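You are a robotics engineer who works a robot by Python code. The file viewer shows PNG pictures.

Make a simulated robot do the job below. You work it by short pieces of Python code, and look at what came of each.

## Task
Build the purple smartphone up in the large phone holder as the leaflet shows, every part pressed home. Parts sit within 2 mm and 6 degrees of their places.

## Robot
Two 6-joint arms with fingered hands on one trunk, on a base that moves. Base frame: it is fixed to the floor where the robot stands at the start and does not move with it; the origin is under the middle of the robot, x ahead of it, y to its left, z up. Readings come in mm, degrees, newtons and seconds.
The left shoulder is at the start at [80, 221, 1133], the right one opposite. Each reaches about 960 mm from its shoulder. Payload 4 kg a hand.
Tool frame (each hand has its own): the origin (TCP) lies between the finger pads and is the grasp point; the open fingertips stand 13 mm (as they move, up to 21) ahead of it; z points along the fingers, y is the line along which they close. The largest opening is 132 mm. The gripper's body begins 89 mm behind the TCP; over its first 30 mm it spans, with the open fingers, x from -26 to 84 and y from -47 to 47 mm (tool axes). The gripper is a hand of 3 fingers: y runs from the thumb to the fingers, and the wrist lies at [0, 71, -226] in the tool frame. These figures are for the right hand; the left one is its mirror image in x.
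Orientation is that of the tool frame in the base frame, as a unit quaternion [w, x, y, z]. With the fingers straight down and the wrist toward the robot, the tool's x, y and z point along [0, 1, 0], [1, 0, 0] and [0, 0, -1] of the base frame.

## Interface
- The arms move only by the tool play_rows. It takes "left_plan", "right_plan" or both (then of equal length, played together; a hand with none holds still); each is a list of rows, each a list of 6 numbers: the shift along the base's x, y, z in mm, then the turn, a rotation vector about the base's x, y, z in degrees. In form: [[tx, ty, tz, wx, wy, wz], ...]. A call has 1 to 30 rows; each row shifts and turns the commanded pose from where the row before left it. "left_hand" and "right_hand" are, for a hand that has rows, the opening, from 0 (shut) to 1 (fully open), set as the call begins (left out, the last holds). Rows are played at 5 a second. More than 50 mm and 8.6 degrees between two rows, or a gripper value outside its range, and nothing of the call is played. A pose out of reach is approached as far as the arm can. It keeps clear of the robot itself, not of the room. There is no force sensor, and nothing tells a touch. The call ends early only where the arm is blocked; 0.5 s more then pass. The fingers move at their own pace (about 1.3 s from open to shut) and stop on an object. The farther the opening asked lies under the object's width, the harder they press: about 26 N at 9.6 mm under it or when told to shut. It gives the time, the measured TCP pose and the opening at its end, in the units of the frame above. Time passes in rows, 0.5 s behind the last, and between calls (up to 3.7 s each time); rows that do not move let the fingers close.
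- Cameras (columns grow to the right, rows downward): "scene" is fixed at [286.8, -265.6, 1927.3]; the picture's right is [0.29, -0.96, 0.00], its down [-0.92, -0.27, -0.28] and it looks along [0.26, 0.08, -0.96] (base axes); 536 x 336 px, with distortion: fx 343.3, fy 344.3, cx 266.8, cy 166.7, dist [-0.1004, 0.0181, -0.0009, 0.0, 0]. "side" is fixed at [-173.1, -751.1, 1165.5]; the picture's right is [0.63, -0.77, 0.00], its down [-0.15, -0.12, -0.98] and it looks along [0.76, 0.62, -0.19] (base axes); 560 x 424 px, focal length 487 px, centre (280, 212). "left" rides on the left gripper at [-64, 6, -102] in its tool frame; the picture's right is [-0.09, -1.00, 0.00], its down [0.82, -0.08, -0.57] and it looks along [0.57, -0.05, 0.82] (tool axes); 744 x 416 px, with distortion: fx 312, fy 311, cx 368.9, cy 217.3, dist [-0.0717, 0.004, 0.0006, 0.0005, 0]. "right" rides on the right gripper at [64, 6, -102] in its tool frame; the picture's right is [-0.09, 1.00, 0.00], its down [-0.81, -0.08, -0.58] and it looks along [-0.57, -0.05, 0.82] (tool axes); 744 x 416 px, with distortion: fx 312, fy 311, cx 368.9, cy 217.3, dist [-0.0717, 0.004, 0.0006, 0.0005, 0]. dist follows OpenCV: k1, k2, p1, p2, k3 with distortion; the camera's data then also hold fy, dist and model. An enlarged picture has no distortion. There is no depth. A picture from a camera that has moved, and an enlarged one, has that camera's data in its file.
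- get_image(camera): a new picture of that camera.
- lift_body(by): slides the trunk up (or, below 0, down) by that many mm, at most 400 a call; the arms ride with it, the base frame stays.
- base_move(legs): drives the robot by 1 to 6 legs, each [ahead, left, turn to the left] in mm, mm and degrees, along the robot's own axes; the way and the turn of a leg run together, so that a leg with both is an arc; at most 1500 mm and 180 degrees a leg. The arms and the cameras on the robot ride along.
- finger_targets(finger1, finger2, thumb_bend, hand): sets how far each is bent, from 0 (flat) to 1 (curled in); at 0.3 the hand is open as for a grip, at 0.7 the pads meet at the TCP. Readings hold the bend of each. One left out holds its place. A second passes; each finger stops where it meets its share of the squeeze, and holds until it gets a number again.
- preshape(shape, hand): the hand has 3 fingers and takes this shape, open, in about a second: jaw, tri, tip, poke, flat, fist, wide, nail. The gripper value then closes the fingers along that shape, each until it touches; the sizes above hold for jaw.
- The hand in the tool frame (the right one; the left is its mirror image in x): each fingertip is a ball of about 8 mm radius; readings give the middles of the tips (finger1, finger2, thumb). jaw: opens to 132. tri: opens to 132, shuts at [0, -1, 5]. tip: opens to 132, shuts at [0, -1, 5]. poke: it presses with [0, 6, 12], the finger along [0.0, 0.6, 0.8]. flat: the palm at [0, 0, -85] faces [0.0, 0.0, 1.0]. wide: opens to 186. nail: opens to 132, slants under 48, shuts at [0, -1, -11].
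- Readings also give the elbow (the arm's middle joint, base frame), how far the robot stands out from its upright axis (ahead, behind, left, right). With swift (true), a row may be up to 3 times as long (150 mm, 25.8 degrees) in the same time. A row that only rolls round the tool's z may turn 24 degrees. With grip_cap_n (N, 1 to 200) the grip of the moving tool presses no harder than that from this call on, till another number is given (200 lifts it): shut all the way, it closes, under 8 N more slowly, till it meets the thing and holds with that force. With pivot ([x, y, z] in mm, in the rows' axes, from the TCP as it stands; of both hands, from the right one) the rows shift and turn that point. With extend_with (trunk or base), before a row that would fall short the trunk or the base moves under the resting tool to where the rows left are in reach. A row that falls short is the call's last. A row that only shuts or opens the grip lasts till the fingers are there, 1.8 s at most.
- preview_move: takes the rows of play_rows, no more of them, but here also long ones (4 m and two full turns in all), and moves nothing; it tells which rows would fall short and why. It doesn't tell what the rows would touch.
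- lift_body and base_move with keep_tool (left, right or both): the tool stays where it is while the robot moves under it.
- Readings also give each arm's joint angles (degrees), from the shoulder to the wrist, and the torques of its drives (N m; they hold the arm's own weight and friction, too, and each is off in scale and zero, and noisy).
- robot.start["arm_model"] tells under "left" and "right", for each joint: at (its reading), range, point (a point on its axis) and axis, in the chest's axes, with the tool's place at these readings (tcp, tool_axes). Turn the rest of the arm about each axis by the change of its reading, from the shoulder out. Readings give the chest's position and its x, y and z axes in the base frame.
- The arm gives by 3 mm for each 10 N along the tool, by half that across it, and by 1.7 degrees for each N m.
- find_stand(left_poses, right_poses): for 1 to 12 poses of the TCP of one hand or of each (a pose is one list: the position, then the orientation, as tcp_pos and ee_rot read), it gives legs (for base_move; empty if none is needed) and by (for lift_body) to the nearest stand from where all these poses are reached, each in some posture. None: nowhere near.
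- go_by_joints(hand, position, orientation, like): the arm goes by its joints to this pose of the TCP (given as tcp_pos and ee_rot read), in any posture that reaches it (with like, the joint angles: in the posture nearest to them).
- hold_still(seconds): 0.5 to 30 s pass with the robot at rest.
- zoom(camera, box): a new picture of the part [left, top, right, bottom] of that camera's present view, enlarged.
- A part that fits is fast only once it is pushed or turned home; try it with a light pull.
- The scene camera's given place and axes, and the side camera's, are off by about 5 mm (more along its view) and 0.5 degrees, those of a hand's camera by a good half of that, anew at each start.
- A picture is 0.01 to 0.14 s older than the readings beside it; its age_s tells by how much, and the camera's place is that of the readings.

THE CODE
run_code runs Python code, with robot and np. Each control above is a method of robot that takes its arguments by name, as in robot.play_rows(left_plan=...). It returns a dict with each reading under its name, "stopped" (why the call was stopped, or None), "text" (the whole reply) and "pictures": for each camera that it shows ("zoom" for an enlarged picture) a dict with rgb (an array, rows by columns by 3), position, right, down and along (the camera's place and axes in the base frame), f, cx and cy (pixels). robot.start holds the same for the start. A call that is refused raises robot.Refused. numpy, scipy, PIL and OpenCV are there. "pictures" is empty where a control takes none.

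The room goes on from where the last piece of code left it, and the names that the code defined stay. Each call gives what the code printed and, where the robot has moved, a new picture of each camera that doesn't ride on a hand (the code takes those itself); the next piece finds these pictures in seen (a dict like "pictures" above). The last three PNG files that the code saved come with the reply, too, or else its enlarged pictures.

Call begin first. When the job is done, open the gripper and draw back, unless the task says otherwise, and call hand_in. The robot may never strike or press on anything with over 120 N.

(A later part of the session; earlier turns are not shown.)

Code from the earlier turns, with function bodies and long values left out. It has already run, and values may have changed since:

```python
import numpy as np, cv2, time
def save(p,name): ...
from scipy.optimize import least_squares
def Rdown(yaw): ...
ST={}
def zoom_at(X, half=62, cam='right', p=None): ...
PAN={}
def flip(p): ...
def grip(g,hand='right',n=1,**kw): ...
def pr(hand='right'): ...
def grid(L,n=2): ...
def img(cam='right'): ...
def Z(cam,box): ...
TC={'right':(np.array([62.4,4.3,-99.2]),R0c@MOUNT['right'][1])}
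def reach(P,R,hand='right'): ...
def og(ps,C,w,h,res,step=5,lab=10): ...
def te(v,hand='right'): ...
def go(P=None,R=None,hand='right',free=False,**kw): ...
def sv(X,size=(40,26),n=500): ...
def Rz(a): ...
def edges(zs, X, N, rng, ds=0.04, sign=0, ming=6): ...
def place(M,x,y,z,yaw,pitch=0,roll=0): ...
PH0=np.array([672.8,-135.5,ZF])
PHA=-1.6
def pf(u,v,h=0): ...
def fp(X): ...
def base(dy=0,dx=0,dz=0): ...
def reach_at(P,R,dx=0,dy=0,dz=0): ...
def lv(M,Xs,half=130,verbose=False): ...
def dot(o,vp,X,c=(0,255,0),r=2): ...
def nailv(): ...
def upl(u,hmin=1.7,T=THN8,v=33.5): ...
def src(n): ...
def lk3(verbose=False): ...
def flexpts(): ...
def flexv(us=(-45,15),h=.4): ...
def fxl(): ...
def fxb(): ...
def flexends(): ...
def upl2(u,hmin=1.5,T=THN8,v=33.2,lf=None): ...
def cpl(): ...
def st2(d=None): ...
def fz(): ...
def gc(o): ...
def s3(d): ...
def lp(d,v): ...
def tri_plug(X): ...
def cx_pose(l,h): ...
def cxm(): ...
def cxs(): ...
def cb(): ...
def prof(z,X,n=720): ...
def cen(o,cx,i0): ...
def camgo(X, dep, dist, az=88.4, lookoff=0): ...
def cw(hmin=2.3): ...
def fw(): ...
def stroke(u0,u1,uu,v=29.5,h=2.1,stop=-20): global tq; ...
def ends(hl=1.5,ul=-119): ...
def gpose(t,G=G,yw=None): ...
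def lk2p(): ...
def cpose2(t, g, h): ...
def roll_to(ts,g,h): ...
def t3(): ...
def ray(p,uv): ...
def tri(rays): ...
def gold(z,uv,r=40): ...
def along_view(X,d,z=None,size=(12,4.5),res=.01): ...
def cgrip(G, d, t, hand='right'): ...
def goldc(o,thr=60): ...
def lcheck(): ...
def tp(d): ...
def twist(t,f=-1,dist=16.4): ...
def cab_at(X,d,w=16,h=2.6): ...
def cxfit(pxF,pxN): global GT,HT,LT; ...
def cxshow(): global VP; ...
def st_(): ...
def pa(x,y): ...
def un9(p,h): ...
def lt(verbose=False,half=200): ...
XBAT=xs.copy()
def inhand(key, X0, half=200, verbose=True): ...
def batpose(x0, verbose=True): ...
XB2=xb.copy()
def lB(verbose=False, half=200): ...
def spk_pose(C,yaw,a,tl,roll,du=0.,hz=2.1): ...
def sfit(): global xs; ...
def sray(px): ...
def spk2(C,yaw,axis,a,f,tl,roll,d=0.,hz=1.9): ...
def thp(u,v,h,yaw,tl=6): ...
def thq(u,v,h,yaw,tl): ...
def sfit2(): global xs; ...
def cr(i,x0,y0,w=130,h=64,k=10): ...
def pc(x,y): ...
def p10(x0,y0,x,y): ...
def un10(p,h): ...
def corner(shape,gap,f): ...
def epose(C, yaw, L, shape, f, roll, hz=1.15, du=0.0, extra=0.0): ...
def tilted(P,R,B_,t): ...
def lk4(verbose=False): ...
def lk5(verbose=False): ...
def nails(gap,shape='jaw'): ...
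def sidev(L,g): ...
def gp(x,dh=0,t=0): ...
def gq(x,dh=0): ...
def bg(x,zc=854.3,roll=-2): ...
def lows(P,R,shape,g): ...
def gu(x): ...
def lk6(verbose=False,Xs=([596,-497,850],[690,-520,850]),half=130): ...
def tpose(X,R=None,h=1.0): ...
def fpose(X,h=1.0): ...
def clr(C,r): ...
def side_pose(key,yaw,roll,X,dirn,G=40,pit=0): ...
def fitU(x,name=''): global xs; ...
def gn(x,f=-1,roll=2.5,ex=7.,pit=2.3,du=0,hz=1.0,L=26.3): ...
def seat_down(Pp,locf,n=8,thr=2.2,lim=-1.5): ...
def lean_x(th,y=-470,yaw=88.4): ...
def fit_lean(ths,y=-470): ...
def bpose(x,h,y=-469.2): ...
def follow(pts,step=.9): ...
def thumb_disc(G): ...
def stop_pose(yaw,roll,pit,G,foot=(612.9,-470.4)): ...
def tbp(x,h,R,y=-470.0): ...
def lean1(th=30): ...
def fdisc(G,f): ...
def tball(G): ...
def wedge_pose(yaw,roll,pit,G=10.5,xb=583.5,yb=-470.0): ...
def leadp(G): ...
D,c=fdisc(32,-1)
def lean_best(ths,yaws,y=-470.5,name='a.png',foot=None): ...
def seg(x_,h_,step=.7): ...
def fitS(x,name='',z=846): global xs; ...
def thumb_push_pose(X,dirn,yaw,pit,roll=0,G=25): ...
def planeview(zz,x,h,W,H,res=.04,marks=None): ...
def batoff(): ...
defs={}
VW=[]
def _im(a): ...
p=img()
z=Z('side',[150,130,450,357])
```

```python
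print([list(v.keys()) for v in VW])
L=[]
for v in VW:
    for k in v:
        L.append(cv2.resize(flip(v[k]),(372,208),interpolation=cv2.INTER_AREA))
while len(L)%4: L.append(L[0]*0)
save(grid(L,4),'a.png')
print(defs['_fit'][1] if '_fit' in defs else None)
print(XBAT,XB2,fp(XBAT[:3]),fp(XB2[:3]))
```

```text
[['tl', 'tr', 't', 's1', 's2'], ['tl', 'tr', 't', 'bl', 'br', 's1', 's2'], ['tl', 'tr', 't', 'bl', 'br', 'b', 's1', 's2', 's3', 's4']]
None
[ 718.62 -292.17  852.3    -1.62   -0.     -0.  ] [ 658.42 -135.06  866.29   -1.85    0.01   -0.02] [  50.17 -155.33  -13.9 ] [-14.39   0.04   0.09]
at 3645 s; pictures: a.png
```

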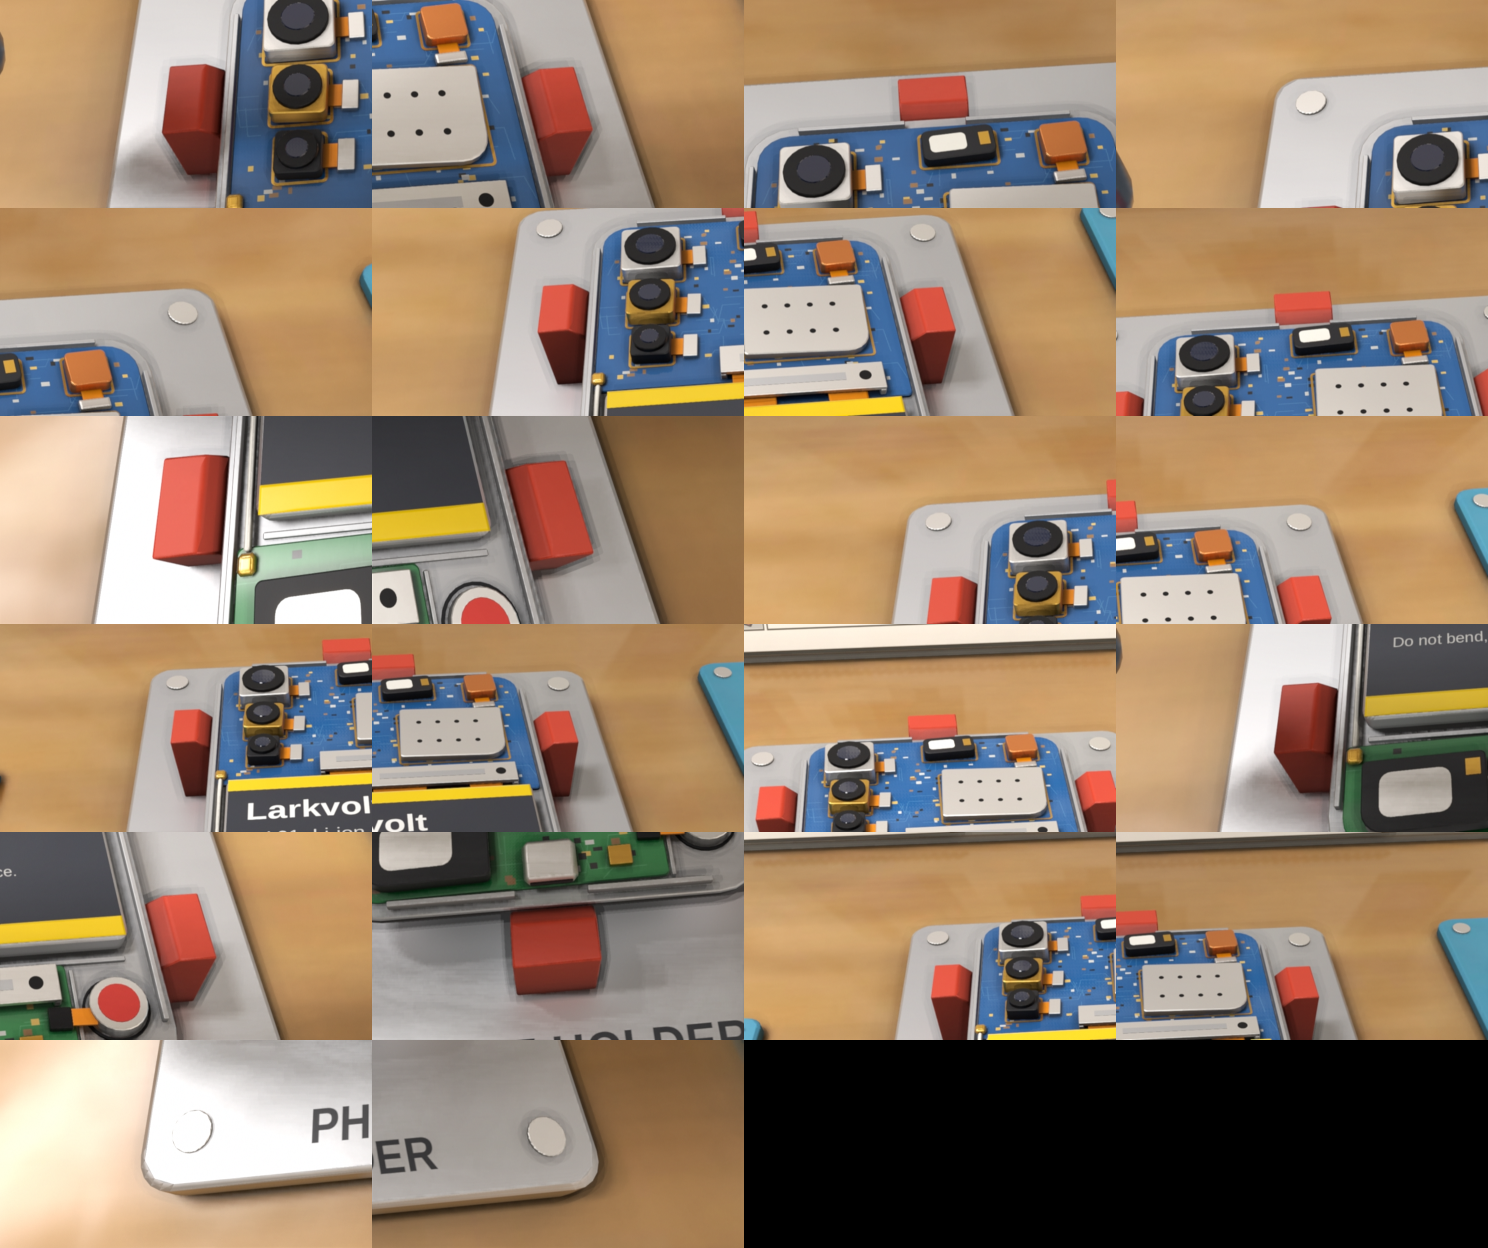

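```python
def holderM(y,camrel):
    # y: u0,v0,yaw,htop,a,L,vo,uo,hp ; returns edge samples in phone frame (point, normal) and the clamp's name
    u0,v0,yw,ht,a,L,vo,uo,hp=y;out=[];nm=[]
    def seg_(A,B,n,k,m=10):
        for t in np.linspace(0,1,m): out.append(np.r_[np.array(A,float)*(1-t)+np.array(B,float)*t,n]);nm.append(k)
    for su,sv_,k in ((1,1,'tl'),(1,-1,'tr'),(-1,1,'bl'),(-1,-1,'br')):
        c=su*a
        seg_([c-L/2+1,sv_*vo,ht],[c+L/2-1,sv_*vo,ht],[0,sv_,0],k,14)
        if camrel[0]<c+L/2: seg_([c+L/2,sv_*(vo-.8),ht],[c+L/2,sv_*(vo-5.6),ht],[1,0,0],k)
        if camrel[0]<c-L/2-8:
            seg_([c-L/2,sv_*(vo-.8),ht],[c-L/2,sv_*(vo-5.6),ht],[-1,0,0],k)
            seg_([c-L/2,sv_*(vo-.6),hp],[c-L/2,sv_*(vo-2.5),hp],[-1,0,0],k,4)
            seg_([c-L/2,sv_*vo,ht-2],[c-L/2,sv_*vo,hp+2],[0,sv_,0],k,10)
    seg_([uo,-L/2+1,ht],[uo,L/2-1,ht],[1,0,0],'t',14)
    for s in(-1,1): seg_([uo-.8,s*L/2,ht],[uo-5.6,s*L/2,ht],[0,s,0],'t',6)
    if camrel[0]<-uo-8:
        seg_([-uo,-L/2+1,ht],[-uo,L/2-1,ht],[-1,0,0],'b',14);seg_([-uo,-L/2+1,hp],[-uo,L/2-1,hp],[-1,0,0],'b',14)
        for s in(-1,1): seg_([-uo+.8,s*L/2,ht],[-uo+5.6,s*L/2,ht],[0,s,0],'b',6)
    M=place(np.array(out),u0,v0,0,yw);return place(M,*PH0,PHA),np.array(nm)
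y0=np.array([0,.4,-.25,1.5,54,14,46.6,91.3,-16.4]);y=y0.copy()
for rng in (1.5,.7,.4):
    D=[]
    for v in VW:
        cam=np.array(v['tl']['position']);M,nm=holderM(y,fp(cam))
        for k in v:
            if k[0]=='s': continue
            s=np.where(nm==k)[0]
            if not len(s): continue
            o_,_=edges([v[k]],M[s,:3],M[s,3:],rng);ok=np.isfinite(o_);s=s[ok];E=M[s,:3]+M[s,3:]*o_[ok,None]
            T=np.gradient(M[:,:3],axis=0)[s]
            # tangent: along the segment
            T=np.array([ (M[i+1,:3]-M[i,:3]) if i+1<len(M) and np.allclose(M[i+1,3:],M[i,3:]) and np.linalg.norm(M[i+1,:3]-M[i,:3])<1.7 else (M[i,:3]-M[i-1,:3]) for i in s])
            n=np.cross(E-cam,T);n/=np.linalg.norm(n,axis=1)[:,None];D.append((fp(cam),s,E,n,k))
    def f_(yy,split=False):
        r=[((holderM(yy,c)[0][s,:3]-E)*n).sum(1) for c,s,E,n,k in D]
        return r if split else np.r_[np.concatenate(r)/.1,(yy-y0)/2]
    y=least_squares(f_,y,loss='cauchy').x;print(y)
print([(d[4],len(r),round(float(np.median(np.abs(r))),2)) for d,r in zip(D,f_(y,True))])
L=[]
for v in VW:
    M,nm=holderM(y,fp(v['tl']['position']))
    for k in v:
        if k[0]=='s': continue
        o=v[k]['rgb'].copy();dot(o,v[k],M[:,:3],r=2);L.append(cv2.resize(o[::-1,::-1],(496,277),interpolation=cv2.INTER_AREA))
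while len(L)%3: L.append(L[0]*0)
save(grid(L,3),'a.png');HY=y
```

```text
Traceback (most recent call last):
  File "code643", line 37, in <module>
    y=least_squares(f_,y,loss='cauchy').x;print(y)
      ~~~~~~~~~~~~~^^^^^^^^^^^^^^^^^^^^
  File "code643", line 35, in f_
    r=[((holderM(yy,c)[0][s,:3]-E)*n).sum(1) for c,s,E,n,k in D]
         ~~~~~~~~~~~~~~~~^^^^^^
IndexError: index 206 is out of bounds for axis 0 with size 150
at 3645 s; pictures: none, as the robot has not moved
```

```python
def holderM(y,camrel):
    u0,v0,yw,ht,a,L,vo,uo,hp=y;out=[];nm=[]
    def seg_(A,B,n,k,m=10):
        A=np.array(A,float);B=np.array(B,float)
        for t in np.linspace(0,1,m): out.append(np.r_[A*(1-t)+B*t,n,(B-A)/np.linalg.norm(B-A)]);nm.append(k)
    for su,sv_,k in ((1,1,'tl'),(1,-1,'tr'),(-1,1,'bl'),(-1,-1,'br')):
        c=su*a
        if sv_*camrel[1]<40: seg_([c-L/2+1,sv_*vo,ht],[c+L/2-1,sv_*vo,ht],[0,sv_,0],k,14)
        if camrel[0]<su*54+7: seg_([c+L/2,sv_*(vo-.8),ht],[c+L/2,sv_*(vo-5.6),ht],[1,0,0],k)
        if camrel[0]<su*54-15:
            seg_([c-L/2,sv_*(vo-.8),ht],[c-L/2,sv_*(vo-5.6),ht],[-1,0,0],k)
            seg_([c-L/2,sv_*(vo-.6),hp],[c-L/2,sv_*(vo-2.5),hp],[-1,0,0],k,4)
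            if sv_*camrel[1]<40: seg_([c-L/2,sv_*vo,ht-2],[c-L/2,sv_*vo,hp+2],[0,sv_,0],k,10)
    seg_([uo,-L/2+1,ht],[uo,L/2-1,ht],[1,0,0],'t',14)
    for s in(-1,1): seg_([uo-.8,s*L/2,ht],[uo-5.6,s*L/2,ht],[0,s,0],'t',6)
    if camrel[0]<-100:
        seg_([-uo,-L/2+1,ht],[-uo,L/2-1,ht],[-1,0,0],'b',14);seg_([-uo,-L/2+1,hp],[-uo,L/2-1,hp],[-1,0,0],'b',14)
        for s in(-1,1): seg_([-uo+.8,s*L/2,ht],[-uo+5.6,s*L/2,ht],[0,s,0],'b',6)
    out=np.array(out);M=place(out[:,:6],u0,v0,0,yw);return place(M,*PH0,PHA),np.array(nm),out[:,6:]@Rz(PHA+yw).T
y0=np.array([0,.4,-.25,1.5,54,14,46.6,91.3,-16.4]);y=y0.copy()
for rng in (1.5,.7,.4):
    D=[]
    for v in VW:
        cam=np.array(v['tl']['position']);M,nm,T=holderM(y,fp(cam))
        for k in v:
            if k[0]=='s': continue
            s=np.where(nm==k)[0]
            if not len(s): continue
            o_,_=edges([v[k]],M[s,:3],M[s,3:],rng);ok=np.isfinite(o_);s=s[ok];E=M[s,:3]+M[s,3:]*o_[ok,None]
            n=np.cross(E-cam,T[s]);n/=np.linalg.norm(n,axis=1)[:,None];D.append((fp(cam),s,E,n,k))
    def f_(yy,split=False):
        r=[((holderM(yy,c)[0][s,:3]-E)*n).sum(1) for c,s,E,n,k in D]
        return r if split else np.r_[np.concatenate(r)/.1,(yy-y0)/2]
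    y=least_squares(f_,y,loss='cauchy').x;print(y)
print([(d[4],len(r),round(float(np.median(np.abs(r))),2)) for d,r in zip(D,f_(y,True))])
L=[]
for v in VW:
    M,nm,T=holderM(y,fp(v['tl']['position']))
    for k in v:
        if k[0]=='s': continue
        o=v[k]['rgb'].copy();dot(o,v[k],M[:,:3],r=2);L.append(cv2.resize(o[::-1,::-1],(496,277),interpolation=cv2.INTER_AREA))
while len(L)%3: L.append(L[0]*0)
save(grid(L,3),'a.png');HY=y
```

```text
[  0.68  -0.07  -0.27   1.15  54.54  13.99  47.46  92.67 -16.54]
[  0.65  -0.06  -0.27   1.19  54.52  13.98  47.45  92.64 -16.52]
[  0.65  -0.06  -0.27   1.19  54.52  13.98  47.45  92.64 -16.52]
[('tl', 48, 0.02), ('tr', 48, 0.06), ('t', 26, 0.07), ('tl', 48, 0.06), ('tr', 48, 0.05), ('t', 26, 0.05), ('bl', 45, 0.04), ('br', 47, 0.02), ('tl', 48, 0.02), ('tr', 48, 0.04), ('t', 26, 0.04), ('bl', 48, 0.04), ('br', 48, 0.05), ('b', 35, 0.09)]
at 3645 s; pictures: a.png
```

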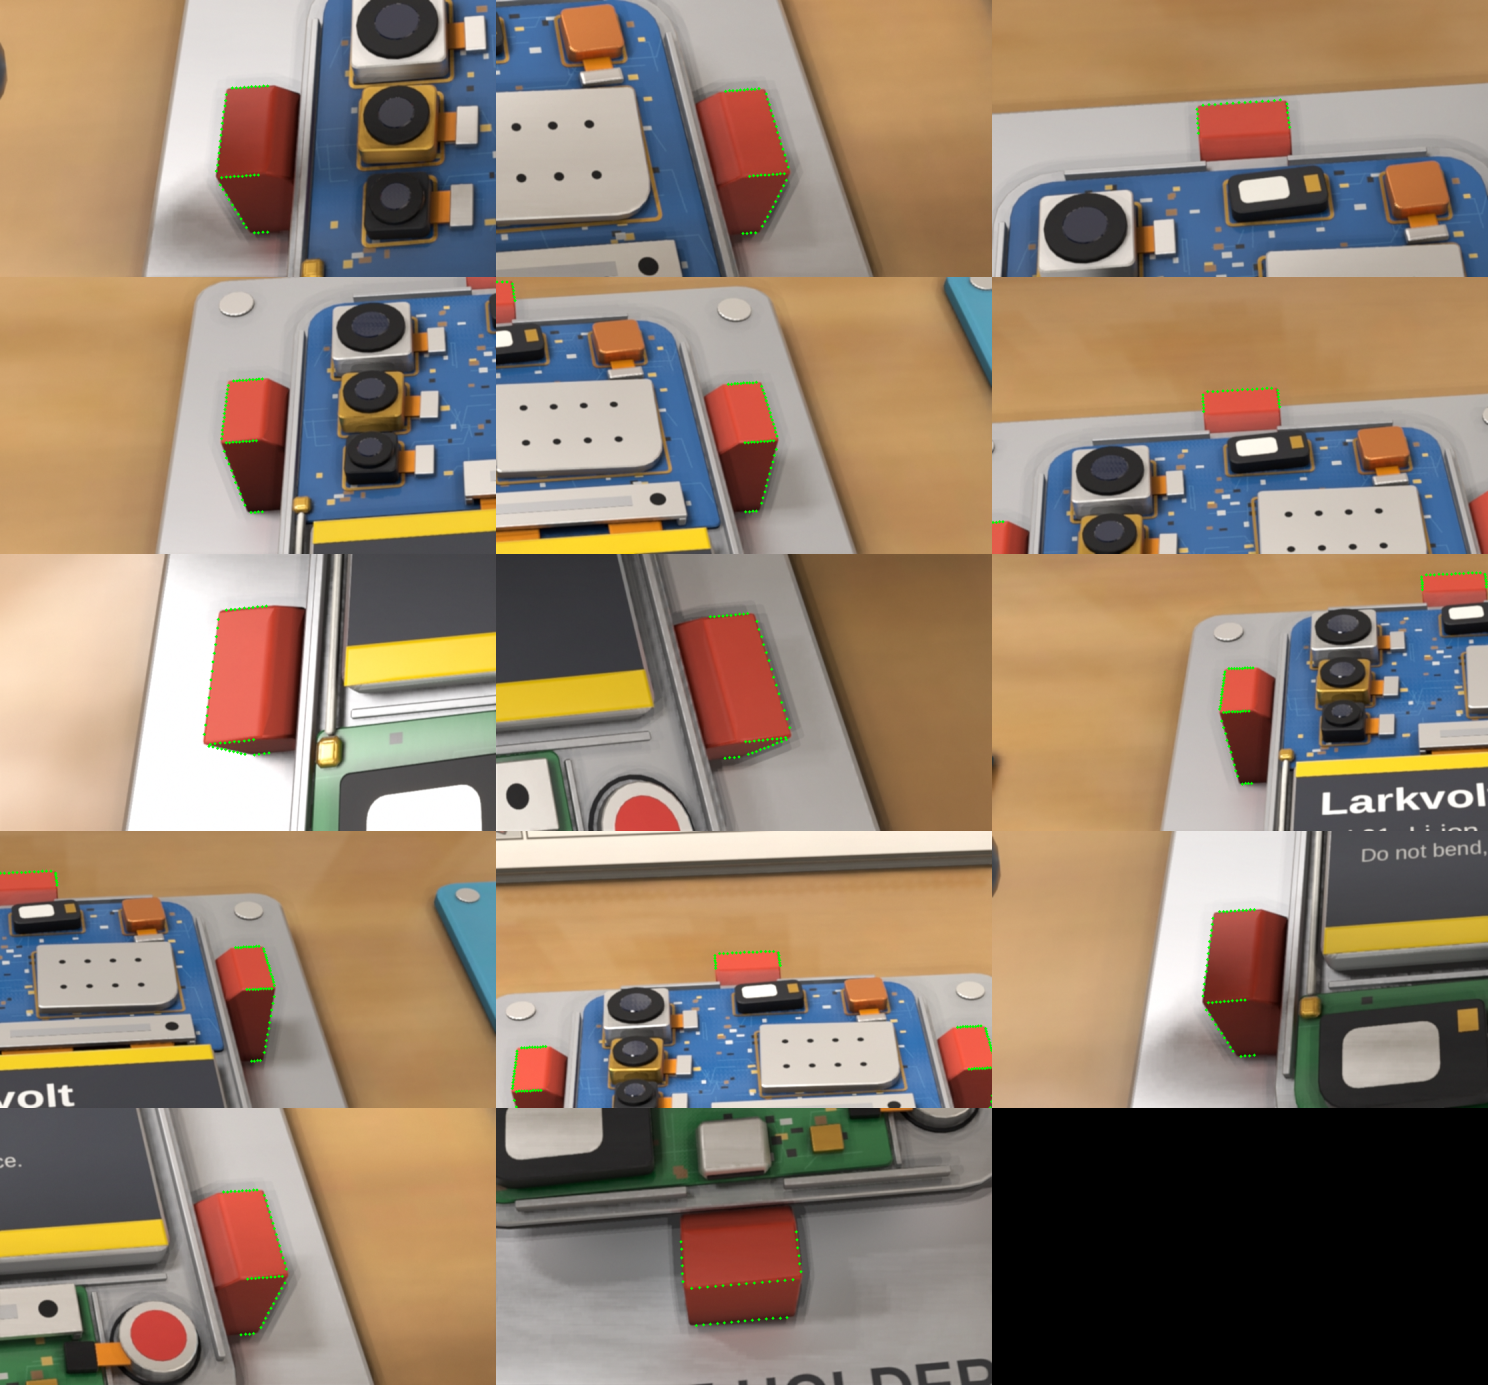

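```python
HY0=np.r_[0,0,0,HY[3:]]
CL={'tl':(54.5,44),'tr':(54.5,-44),'bl':(-54.5,44),'br':(-54.5,-44),'t':(89,0),'b':(-89,0)}
def lH(keys=('tl','tr'),half=80,verbose=False,extra=None):
    cam=te(TC['right'][0]);M,nm,T=holderM(HY0,fp(cam));M=M[np.isin(nm,keys)]
    if extra is not None: M=M[~extra(M[:,:3],cam)]
    return lv(M,[pf(*CL[k],-4) for k in keys],half,verbose)
a=lB()[0].copy();b=lH(verbose=True)[0].copy();c=lH(('tl','tr','bl','br'),verbose=True)[0].copy();print(fp(a),fp(b),fp(c))
go([608,-135,960],Rdown(88.4));pr()
print(reach_at([650,125,870],Rdown(88.4),dy=317)[0],reach_at([650,220,870],Rdown(88.4),dy=317)[0],reach_at(pf(0,0,10),Rdown(88.4),dy=317)[0])
for dy in (150,200,250,280,317,350):
    print(dy,[round(reach_at(P,Rdown(88.4),dy=dy)[0],1) for P in ([650,125,860],[650,220,860],pf(0,0,10),pf(60,0,10),pf(-60,0,10),[560,220,900])])
save(flip(img()),'a.png')
```

```text
loc_edges [-0.56 -0.09 -0.01 -0.03  0.01  0.02] (93, 96, 0.026)
loc_edges [-0.01 -0.02  0.01 -0.02  0.01  0.03] (178, 192, 0.025)
[-64.89  -0.47  31.05] [-65.46  -0.6   31.03] [-65.48  -0.63  31.04]
Traceback (most recent call last):
  File "code645", line 8, in <module>
    go([608,-135,960],Rdown(88.4));pr()
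    ~~^^^^^^^^^^^^^^^^^^^^^^^^^^^^
  File "code57", line 4, in go
    r=_go(P,R,hand,**kw)
  File "code39", line 13, in go
    if m<.7: raise Exception('out of reach %s %s %s'%(t,m,q.round(0)))
             ^^^^^^^^^^^^^^^^^^^^^^^^^^^^^^^^^^^^^^^^^^^^^^^^^^^^^^^^^
Exception: out of reach 1 -5.4016519537124 [ -29.   15.    0.   84.  -38. -115.  -71.]
at 3645 s; pictures: 10414_zoom.png, 10415_zoom.png, 10416_zoom.png
```

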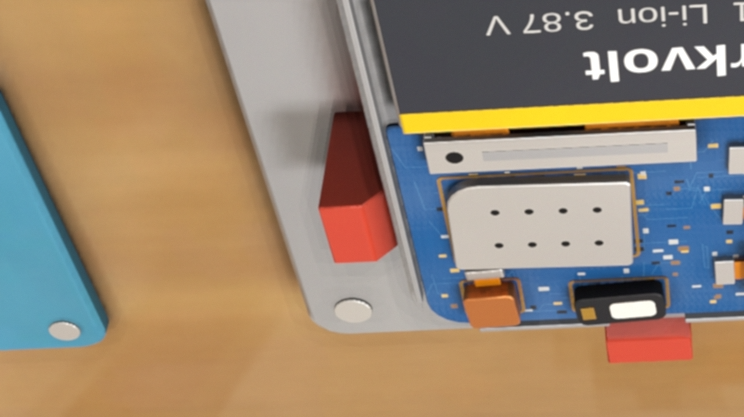

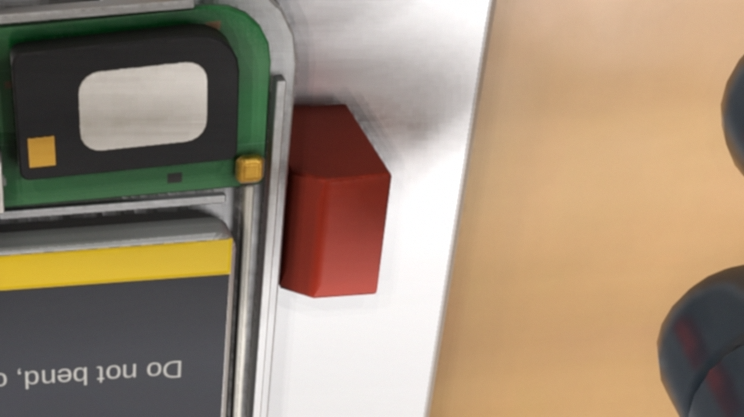

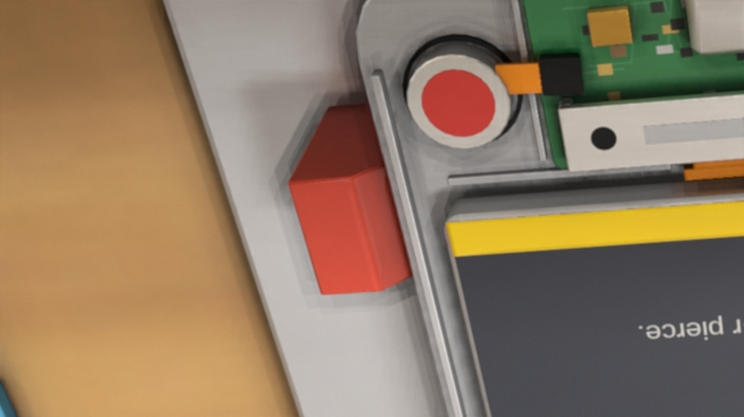

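```python
print([ (z,round(reach([608,-135,z],Rdown(88.4))[0],1)) for z in (900,920,935,950)])
print([ (z,round(reach([660,-135,z],Rdown(88.4))[0],1)) for z in (900,920,935,950)])
for dz in (0,40):
  for dy in (150,200,250,280,317,350):
    print(dz,dy,[round(reach_at(P,Rdown(88.4),dy=dy,dz=dz)[0],1) for P in ([650,125,860],[650,220,860],[650,125,910],[650,220,910],pf(0,0,10),pf(0,0,45),pf(60,0,10),pf(-60,0,10),[590,220,900])])
print(defs['go'][1]); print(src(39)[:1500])
save(flip(img()),'a.png')
```

```text
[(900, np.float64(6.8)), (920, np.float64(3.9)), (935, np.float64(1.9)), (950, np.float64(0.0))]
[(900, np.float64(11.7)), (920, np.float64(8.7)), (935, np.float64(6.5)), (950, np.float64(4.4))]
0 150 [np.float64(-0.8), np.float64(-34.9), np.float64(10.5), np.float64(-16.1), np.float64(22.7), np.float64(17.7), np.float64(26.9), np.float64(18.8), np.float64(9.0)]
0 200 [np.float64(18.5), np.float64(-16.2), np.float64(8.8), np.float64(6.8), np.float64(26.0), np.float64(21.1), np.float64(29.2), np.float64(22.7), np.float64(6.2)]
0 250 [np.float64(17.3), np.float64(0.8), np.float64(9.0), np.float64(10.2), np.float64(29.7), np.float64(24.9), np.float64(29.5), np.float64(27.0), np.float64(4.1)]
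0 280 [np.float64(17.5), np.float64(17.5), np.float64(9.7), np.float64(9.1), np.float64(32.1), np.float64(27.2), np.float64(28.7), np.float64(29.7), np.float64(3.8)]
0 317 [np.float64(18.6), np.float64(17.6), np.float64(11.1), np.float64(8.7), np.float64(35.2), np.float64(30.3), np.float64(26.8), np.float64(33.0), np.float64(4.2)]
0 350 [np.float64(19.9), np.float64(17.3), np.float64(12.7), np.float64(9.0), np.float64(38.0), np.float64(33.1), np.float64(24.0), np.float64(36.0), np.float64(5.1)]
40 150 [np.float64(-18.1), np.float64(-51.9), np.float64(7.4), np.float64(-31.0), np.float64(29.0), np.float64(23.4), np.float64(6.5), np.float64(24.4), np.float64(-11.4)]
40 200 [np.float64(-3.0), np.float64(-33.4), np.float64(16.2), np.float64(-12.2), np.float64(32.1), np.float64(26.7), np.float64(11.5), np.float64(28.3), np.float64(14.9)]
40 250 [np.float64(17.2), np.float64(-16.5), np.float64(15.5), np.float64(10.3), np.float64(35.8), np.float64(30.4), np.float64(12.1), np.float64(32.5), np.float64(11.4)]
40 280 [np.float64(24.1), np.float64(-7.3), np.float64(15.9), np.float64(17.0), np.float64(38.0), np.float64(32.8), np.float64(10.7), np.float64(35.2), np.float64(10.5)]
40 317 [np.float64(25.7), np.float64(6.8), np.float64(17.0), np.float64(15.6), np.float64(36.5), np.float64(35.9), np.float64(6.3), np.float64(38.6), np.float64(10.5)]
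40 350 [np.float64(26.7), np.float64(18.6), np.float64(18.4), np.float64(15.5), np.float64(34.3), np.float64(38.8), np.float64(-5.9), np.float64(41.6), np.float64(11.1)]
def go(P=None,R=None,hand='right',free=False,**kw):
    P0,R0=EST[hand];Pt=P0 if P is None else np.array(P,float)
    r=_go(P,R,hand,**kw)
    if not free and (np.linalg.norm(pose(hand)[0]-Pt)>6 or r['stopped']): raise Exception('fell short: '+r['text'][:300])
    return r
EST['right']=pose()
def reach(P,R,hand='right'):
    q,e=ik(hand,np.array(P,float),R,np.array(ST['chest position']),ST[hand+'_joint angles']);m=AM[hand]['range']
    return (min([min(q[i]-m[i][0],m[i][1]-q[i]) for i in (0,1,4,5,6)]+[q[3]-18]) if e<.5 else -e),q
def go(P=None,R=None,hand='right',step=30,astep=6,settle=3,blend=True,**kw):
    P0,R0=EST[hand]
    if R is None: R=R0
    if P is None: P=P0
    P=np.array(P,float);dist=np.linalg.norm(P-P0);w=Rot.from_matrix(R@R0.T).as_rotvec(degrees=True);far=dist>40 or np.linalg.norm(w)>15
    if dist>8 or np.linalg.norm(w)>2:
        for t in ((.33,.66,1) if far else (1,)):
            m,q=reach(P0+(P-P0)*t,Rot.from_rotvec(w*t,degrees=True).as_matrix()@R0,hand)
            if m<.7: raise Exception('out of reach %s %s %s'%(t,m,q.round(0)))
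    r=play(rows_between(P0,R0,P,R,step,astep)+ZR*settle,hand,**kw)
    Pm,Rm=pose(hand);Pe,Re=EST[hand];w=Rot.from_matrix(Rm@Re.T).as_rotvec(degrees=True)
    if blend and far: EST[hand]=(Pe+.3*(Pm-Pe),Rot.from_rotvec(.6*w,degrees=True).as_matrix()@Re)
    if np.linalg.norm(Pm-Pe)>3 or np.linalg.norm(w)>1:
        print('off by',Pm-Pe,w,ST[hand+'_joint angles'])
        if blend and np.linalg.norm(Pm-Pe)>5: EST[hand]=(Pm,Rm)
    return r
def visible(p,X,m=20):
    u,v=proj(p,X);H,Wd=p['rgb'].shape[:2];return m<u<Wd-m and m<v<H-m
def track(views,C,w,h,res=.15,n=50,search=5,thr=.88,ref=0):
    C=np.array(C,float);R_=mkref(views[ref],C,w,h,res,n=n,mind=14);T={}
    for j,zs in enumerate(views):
at 3645 s; pictures: a.png
```

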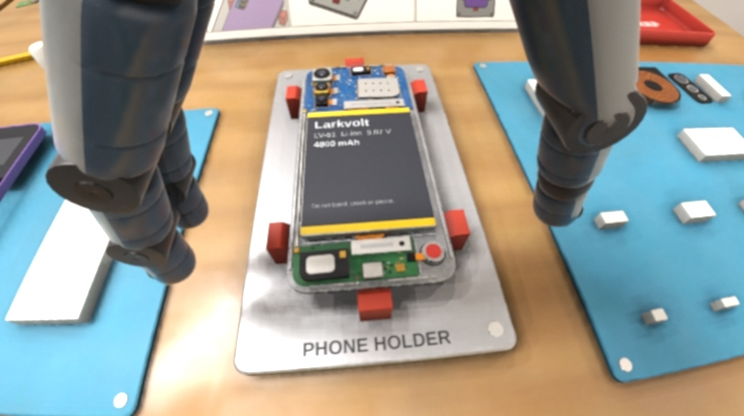

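```python
go([665,-135,940],Rdown(88.4))
print({k:v for k,v in ST.items() if 'elbow' in k or 'stands' in k or 'reach' in k})
save(img('scene'),'a.png');save(img('side'),'b.png')
```

```text
{'left_elbow': [250.8, 175.9, 1150.2], 'right_elbow': [354.9, -218.9, 1192.3], 'stands out': [608.0, 290.0, 467.0, 315.0], 'right hand out of reach, approached as far as the arm can': 'row 7 (row 7: the arm would meet the other arm; short by 18.0 mm and 0.0 degrees)', 'left hand out of reach, approached as far as the arm can': "row 1 (row 1: the arm would meet the robot's body; short by 9.0 mm and 2.0 degrees)"}
at 3646 s; pictures: scene, side, a.png, b.png
```

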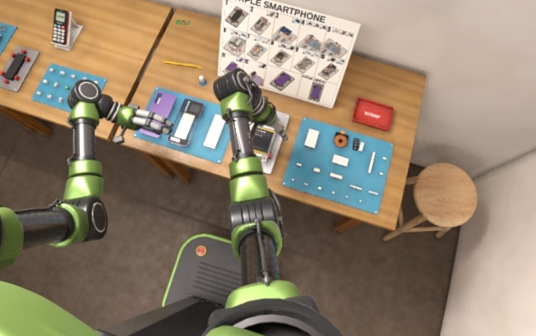

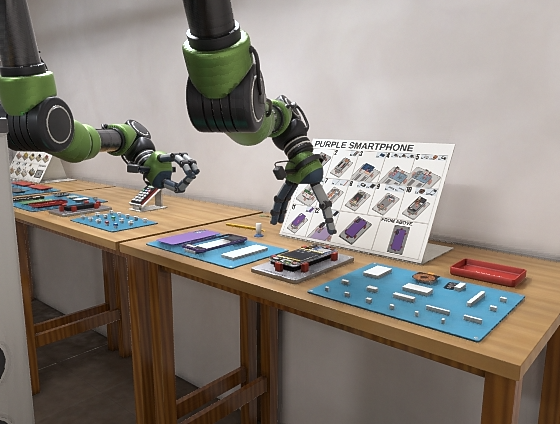

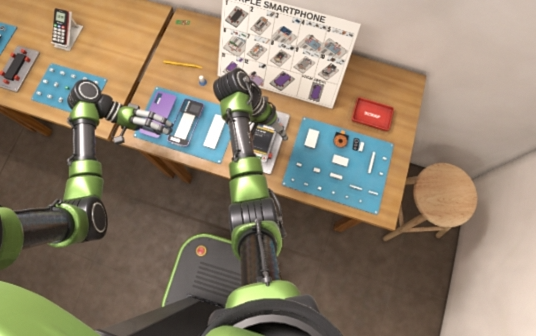

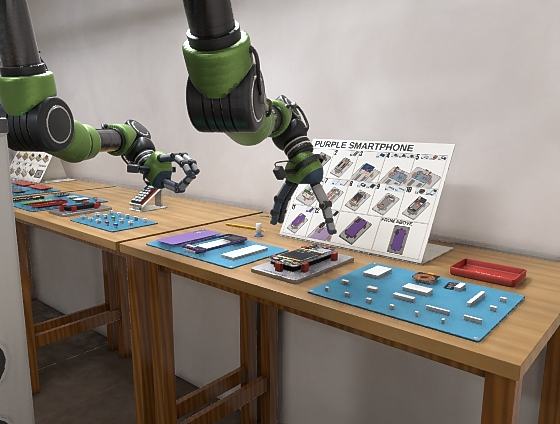

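```python
base(dy=317);pr()
go([630,125,920],Rdown(88.4))
p=img();save(flip(p),'a.png')
save(og([p],[660,160,856],300,240,.3,step=10,lab=20),'b.png')
```

```text
None [109.2, 234.1, -0.3]
chest [ 113.5  236.  1521.8]
[666.2, 172.9, 938.9] 131.3 jaw [0.3, 0.3, 0.29] [[12.1, 73.9, 5.0], [-12.5, 74.5, 5.7], [0.0, -75.0, 3.9]]
at 3651 s; pictures: scene, side, a.png, b.png
```

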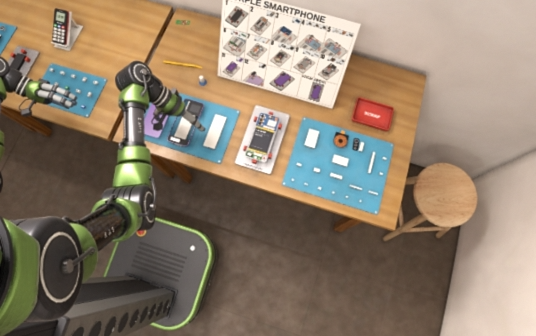

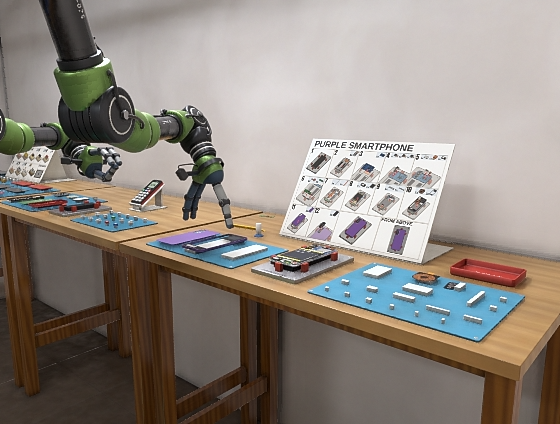

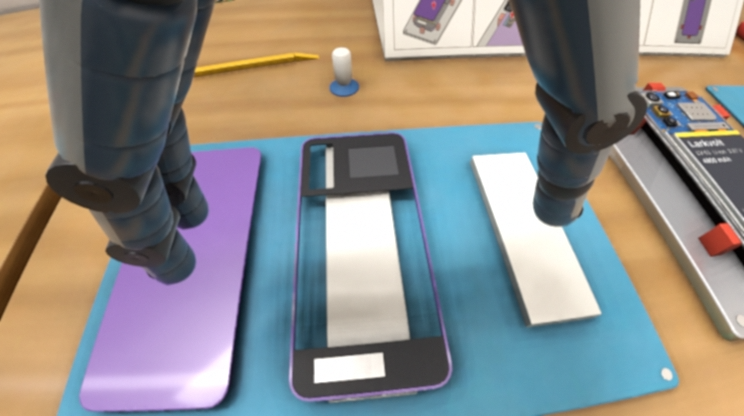

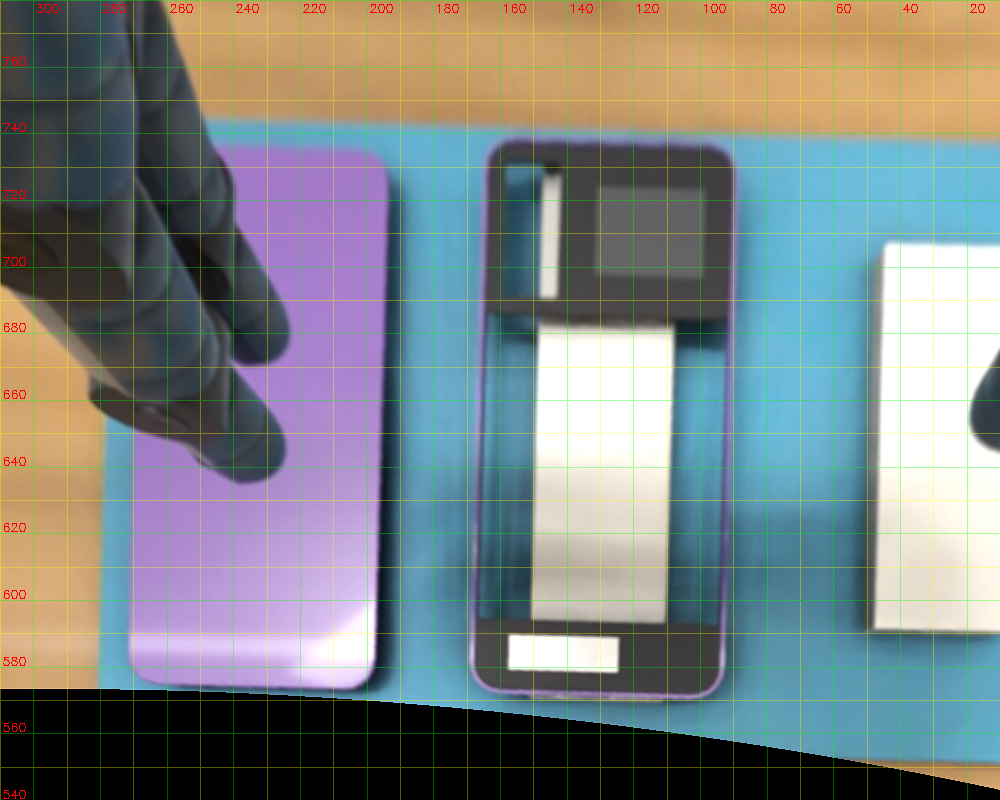

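```python
FV=[]
def fshots(Xs,half=110):
    p=img();return [zoom_at(X,half=half,p=p) for X in Xs]+[p]
XS=[[720,150,857],[720,105,857],[585,155,857],[585,108,857],[650,165,857],[650,93,857]]
go([600,130,900],Rdown(88.4));FV.append(fshots(XS))
save(grid([flip(z) for z in FV[-1][:6]],2),'a.png')
save(sv([655,92,855],(150,40),1200),'b.png')
```

```text
at 3652 s; pictures: scene, side, a.png, b.png
```

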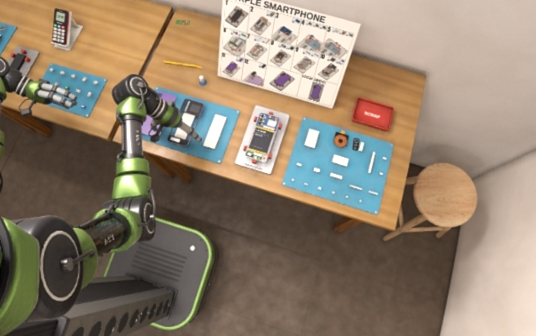

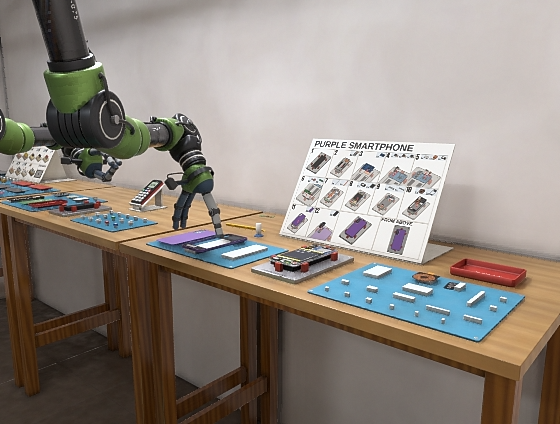

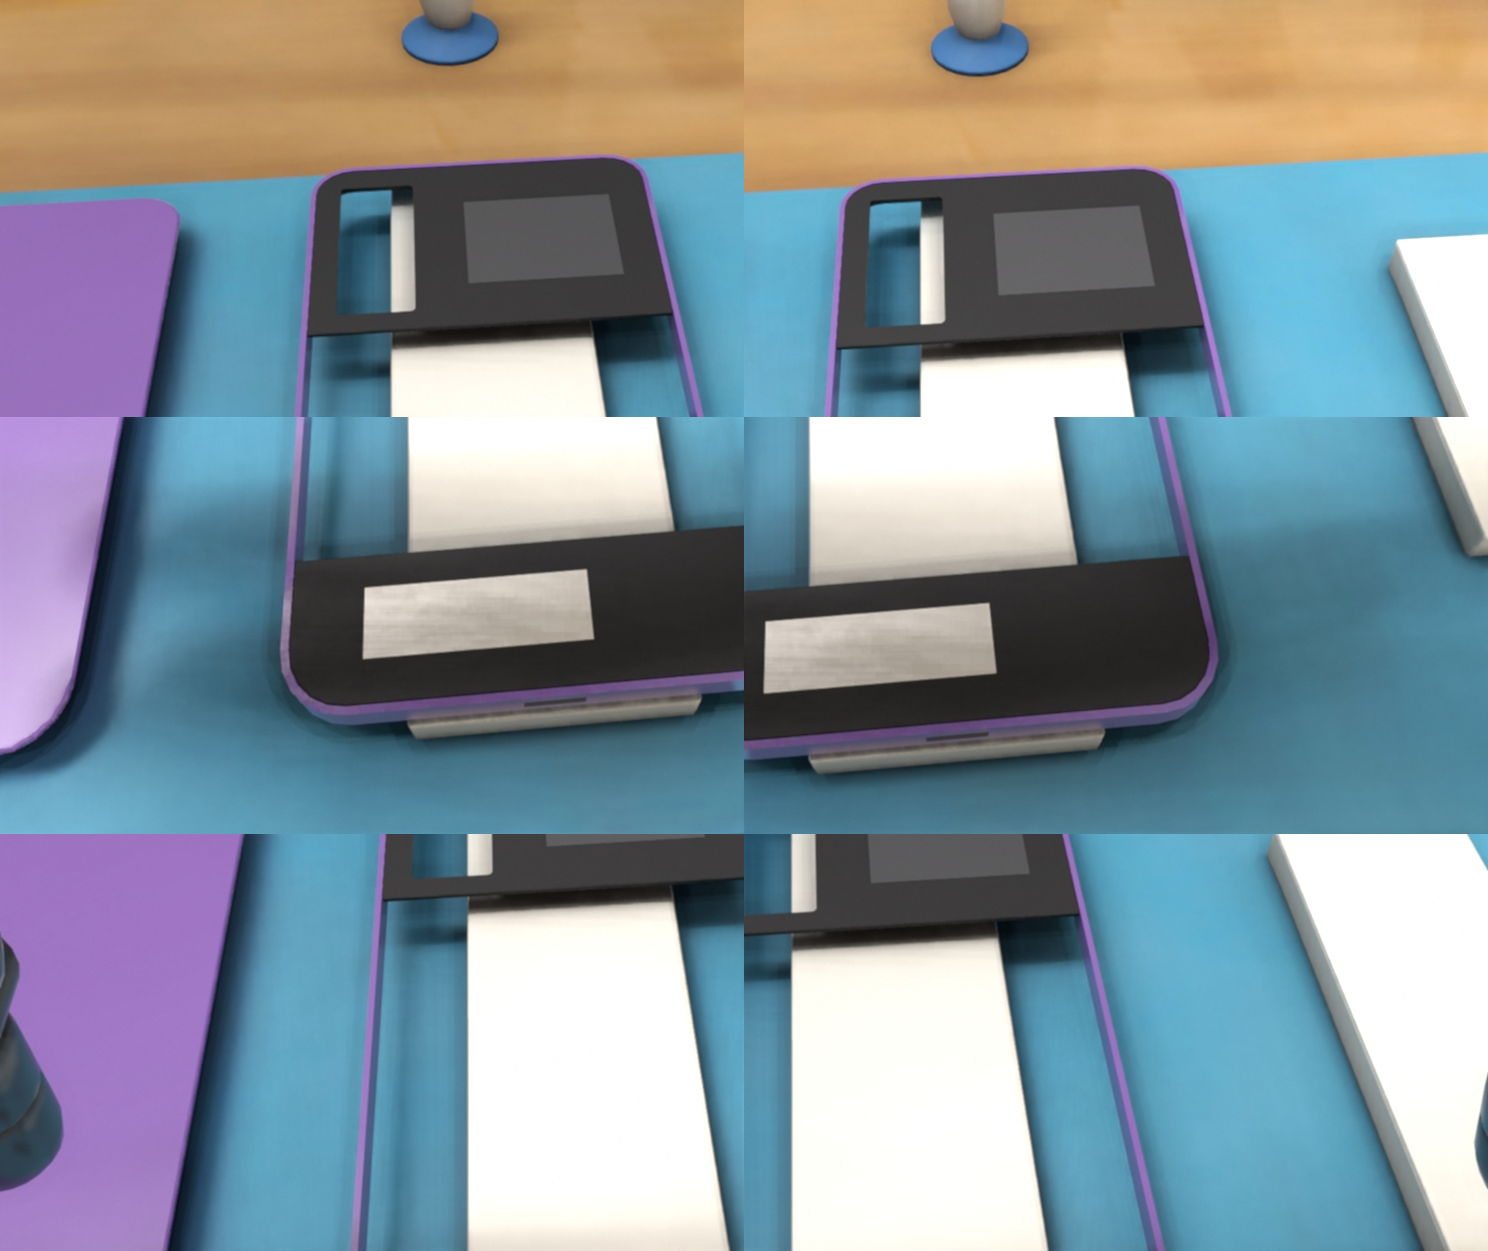

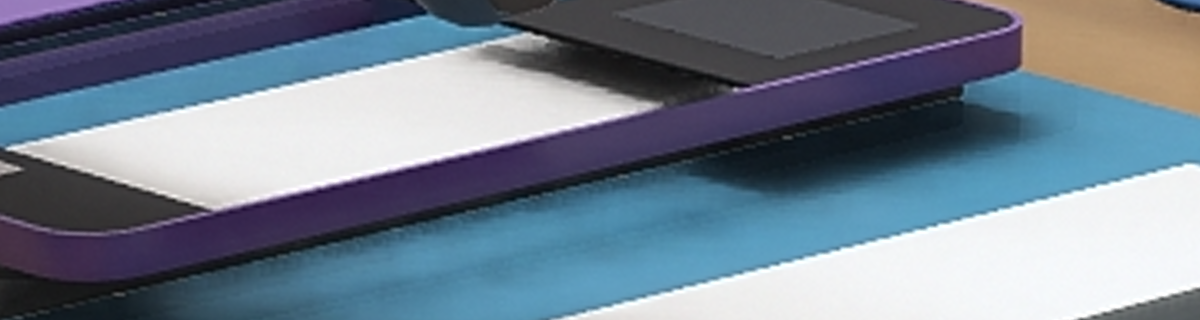

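```python
go([660,130,900],Rdown(88.4));FV.append(fshots([[720,150,857],[720,105,857],[680,160,857],[680,100,857],[640,160,857],[640,98,857]]))
save(np.hstack([og(FV[0][:6],[655,129,858.6],90,180,.15),og(FV[1][:6],[655,129,858.6],90,180,.15)]),'a.png')
grip(80/132);pr()
```

```text
[658.9, 128.4, 899.9] 73.1 jaw [0.48, 0.48, 0.47] [[12.4, 44.1, 5.4], [-12.3, 43.8, 4.6], [0.0, -45.3, 5.4]]
at 3655 s; pictures: scene, side, a.png
```

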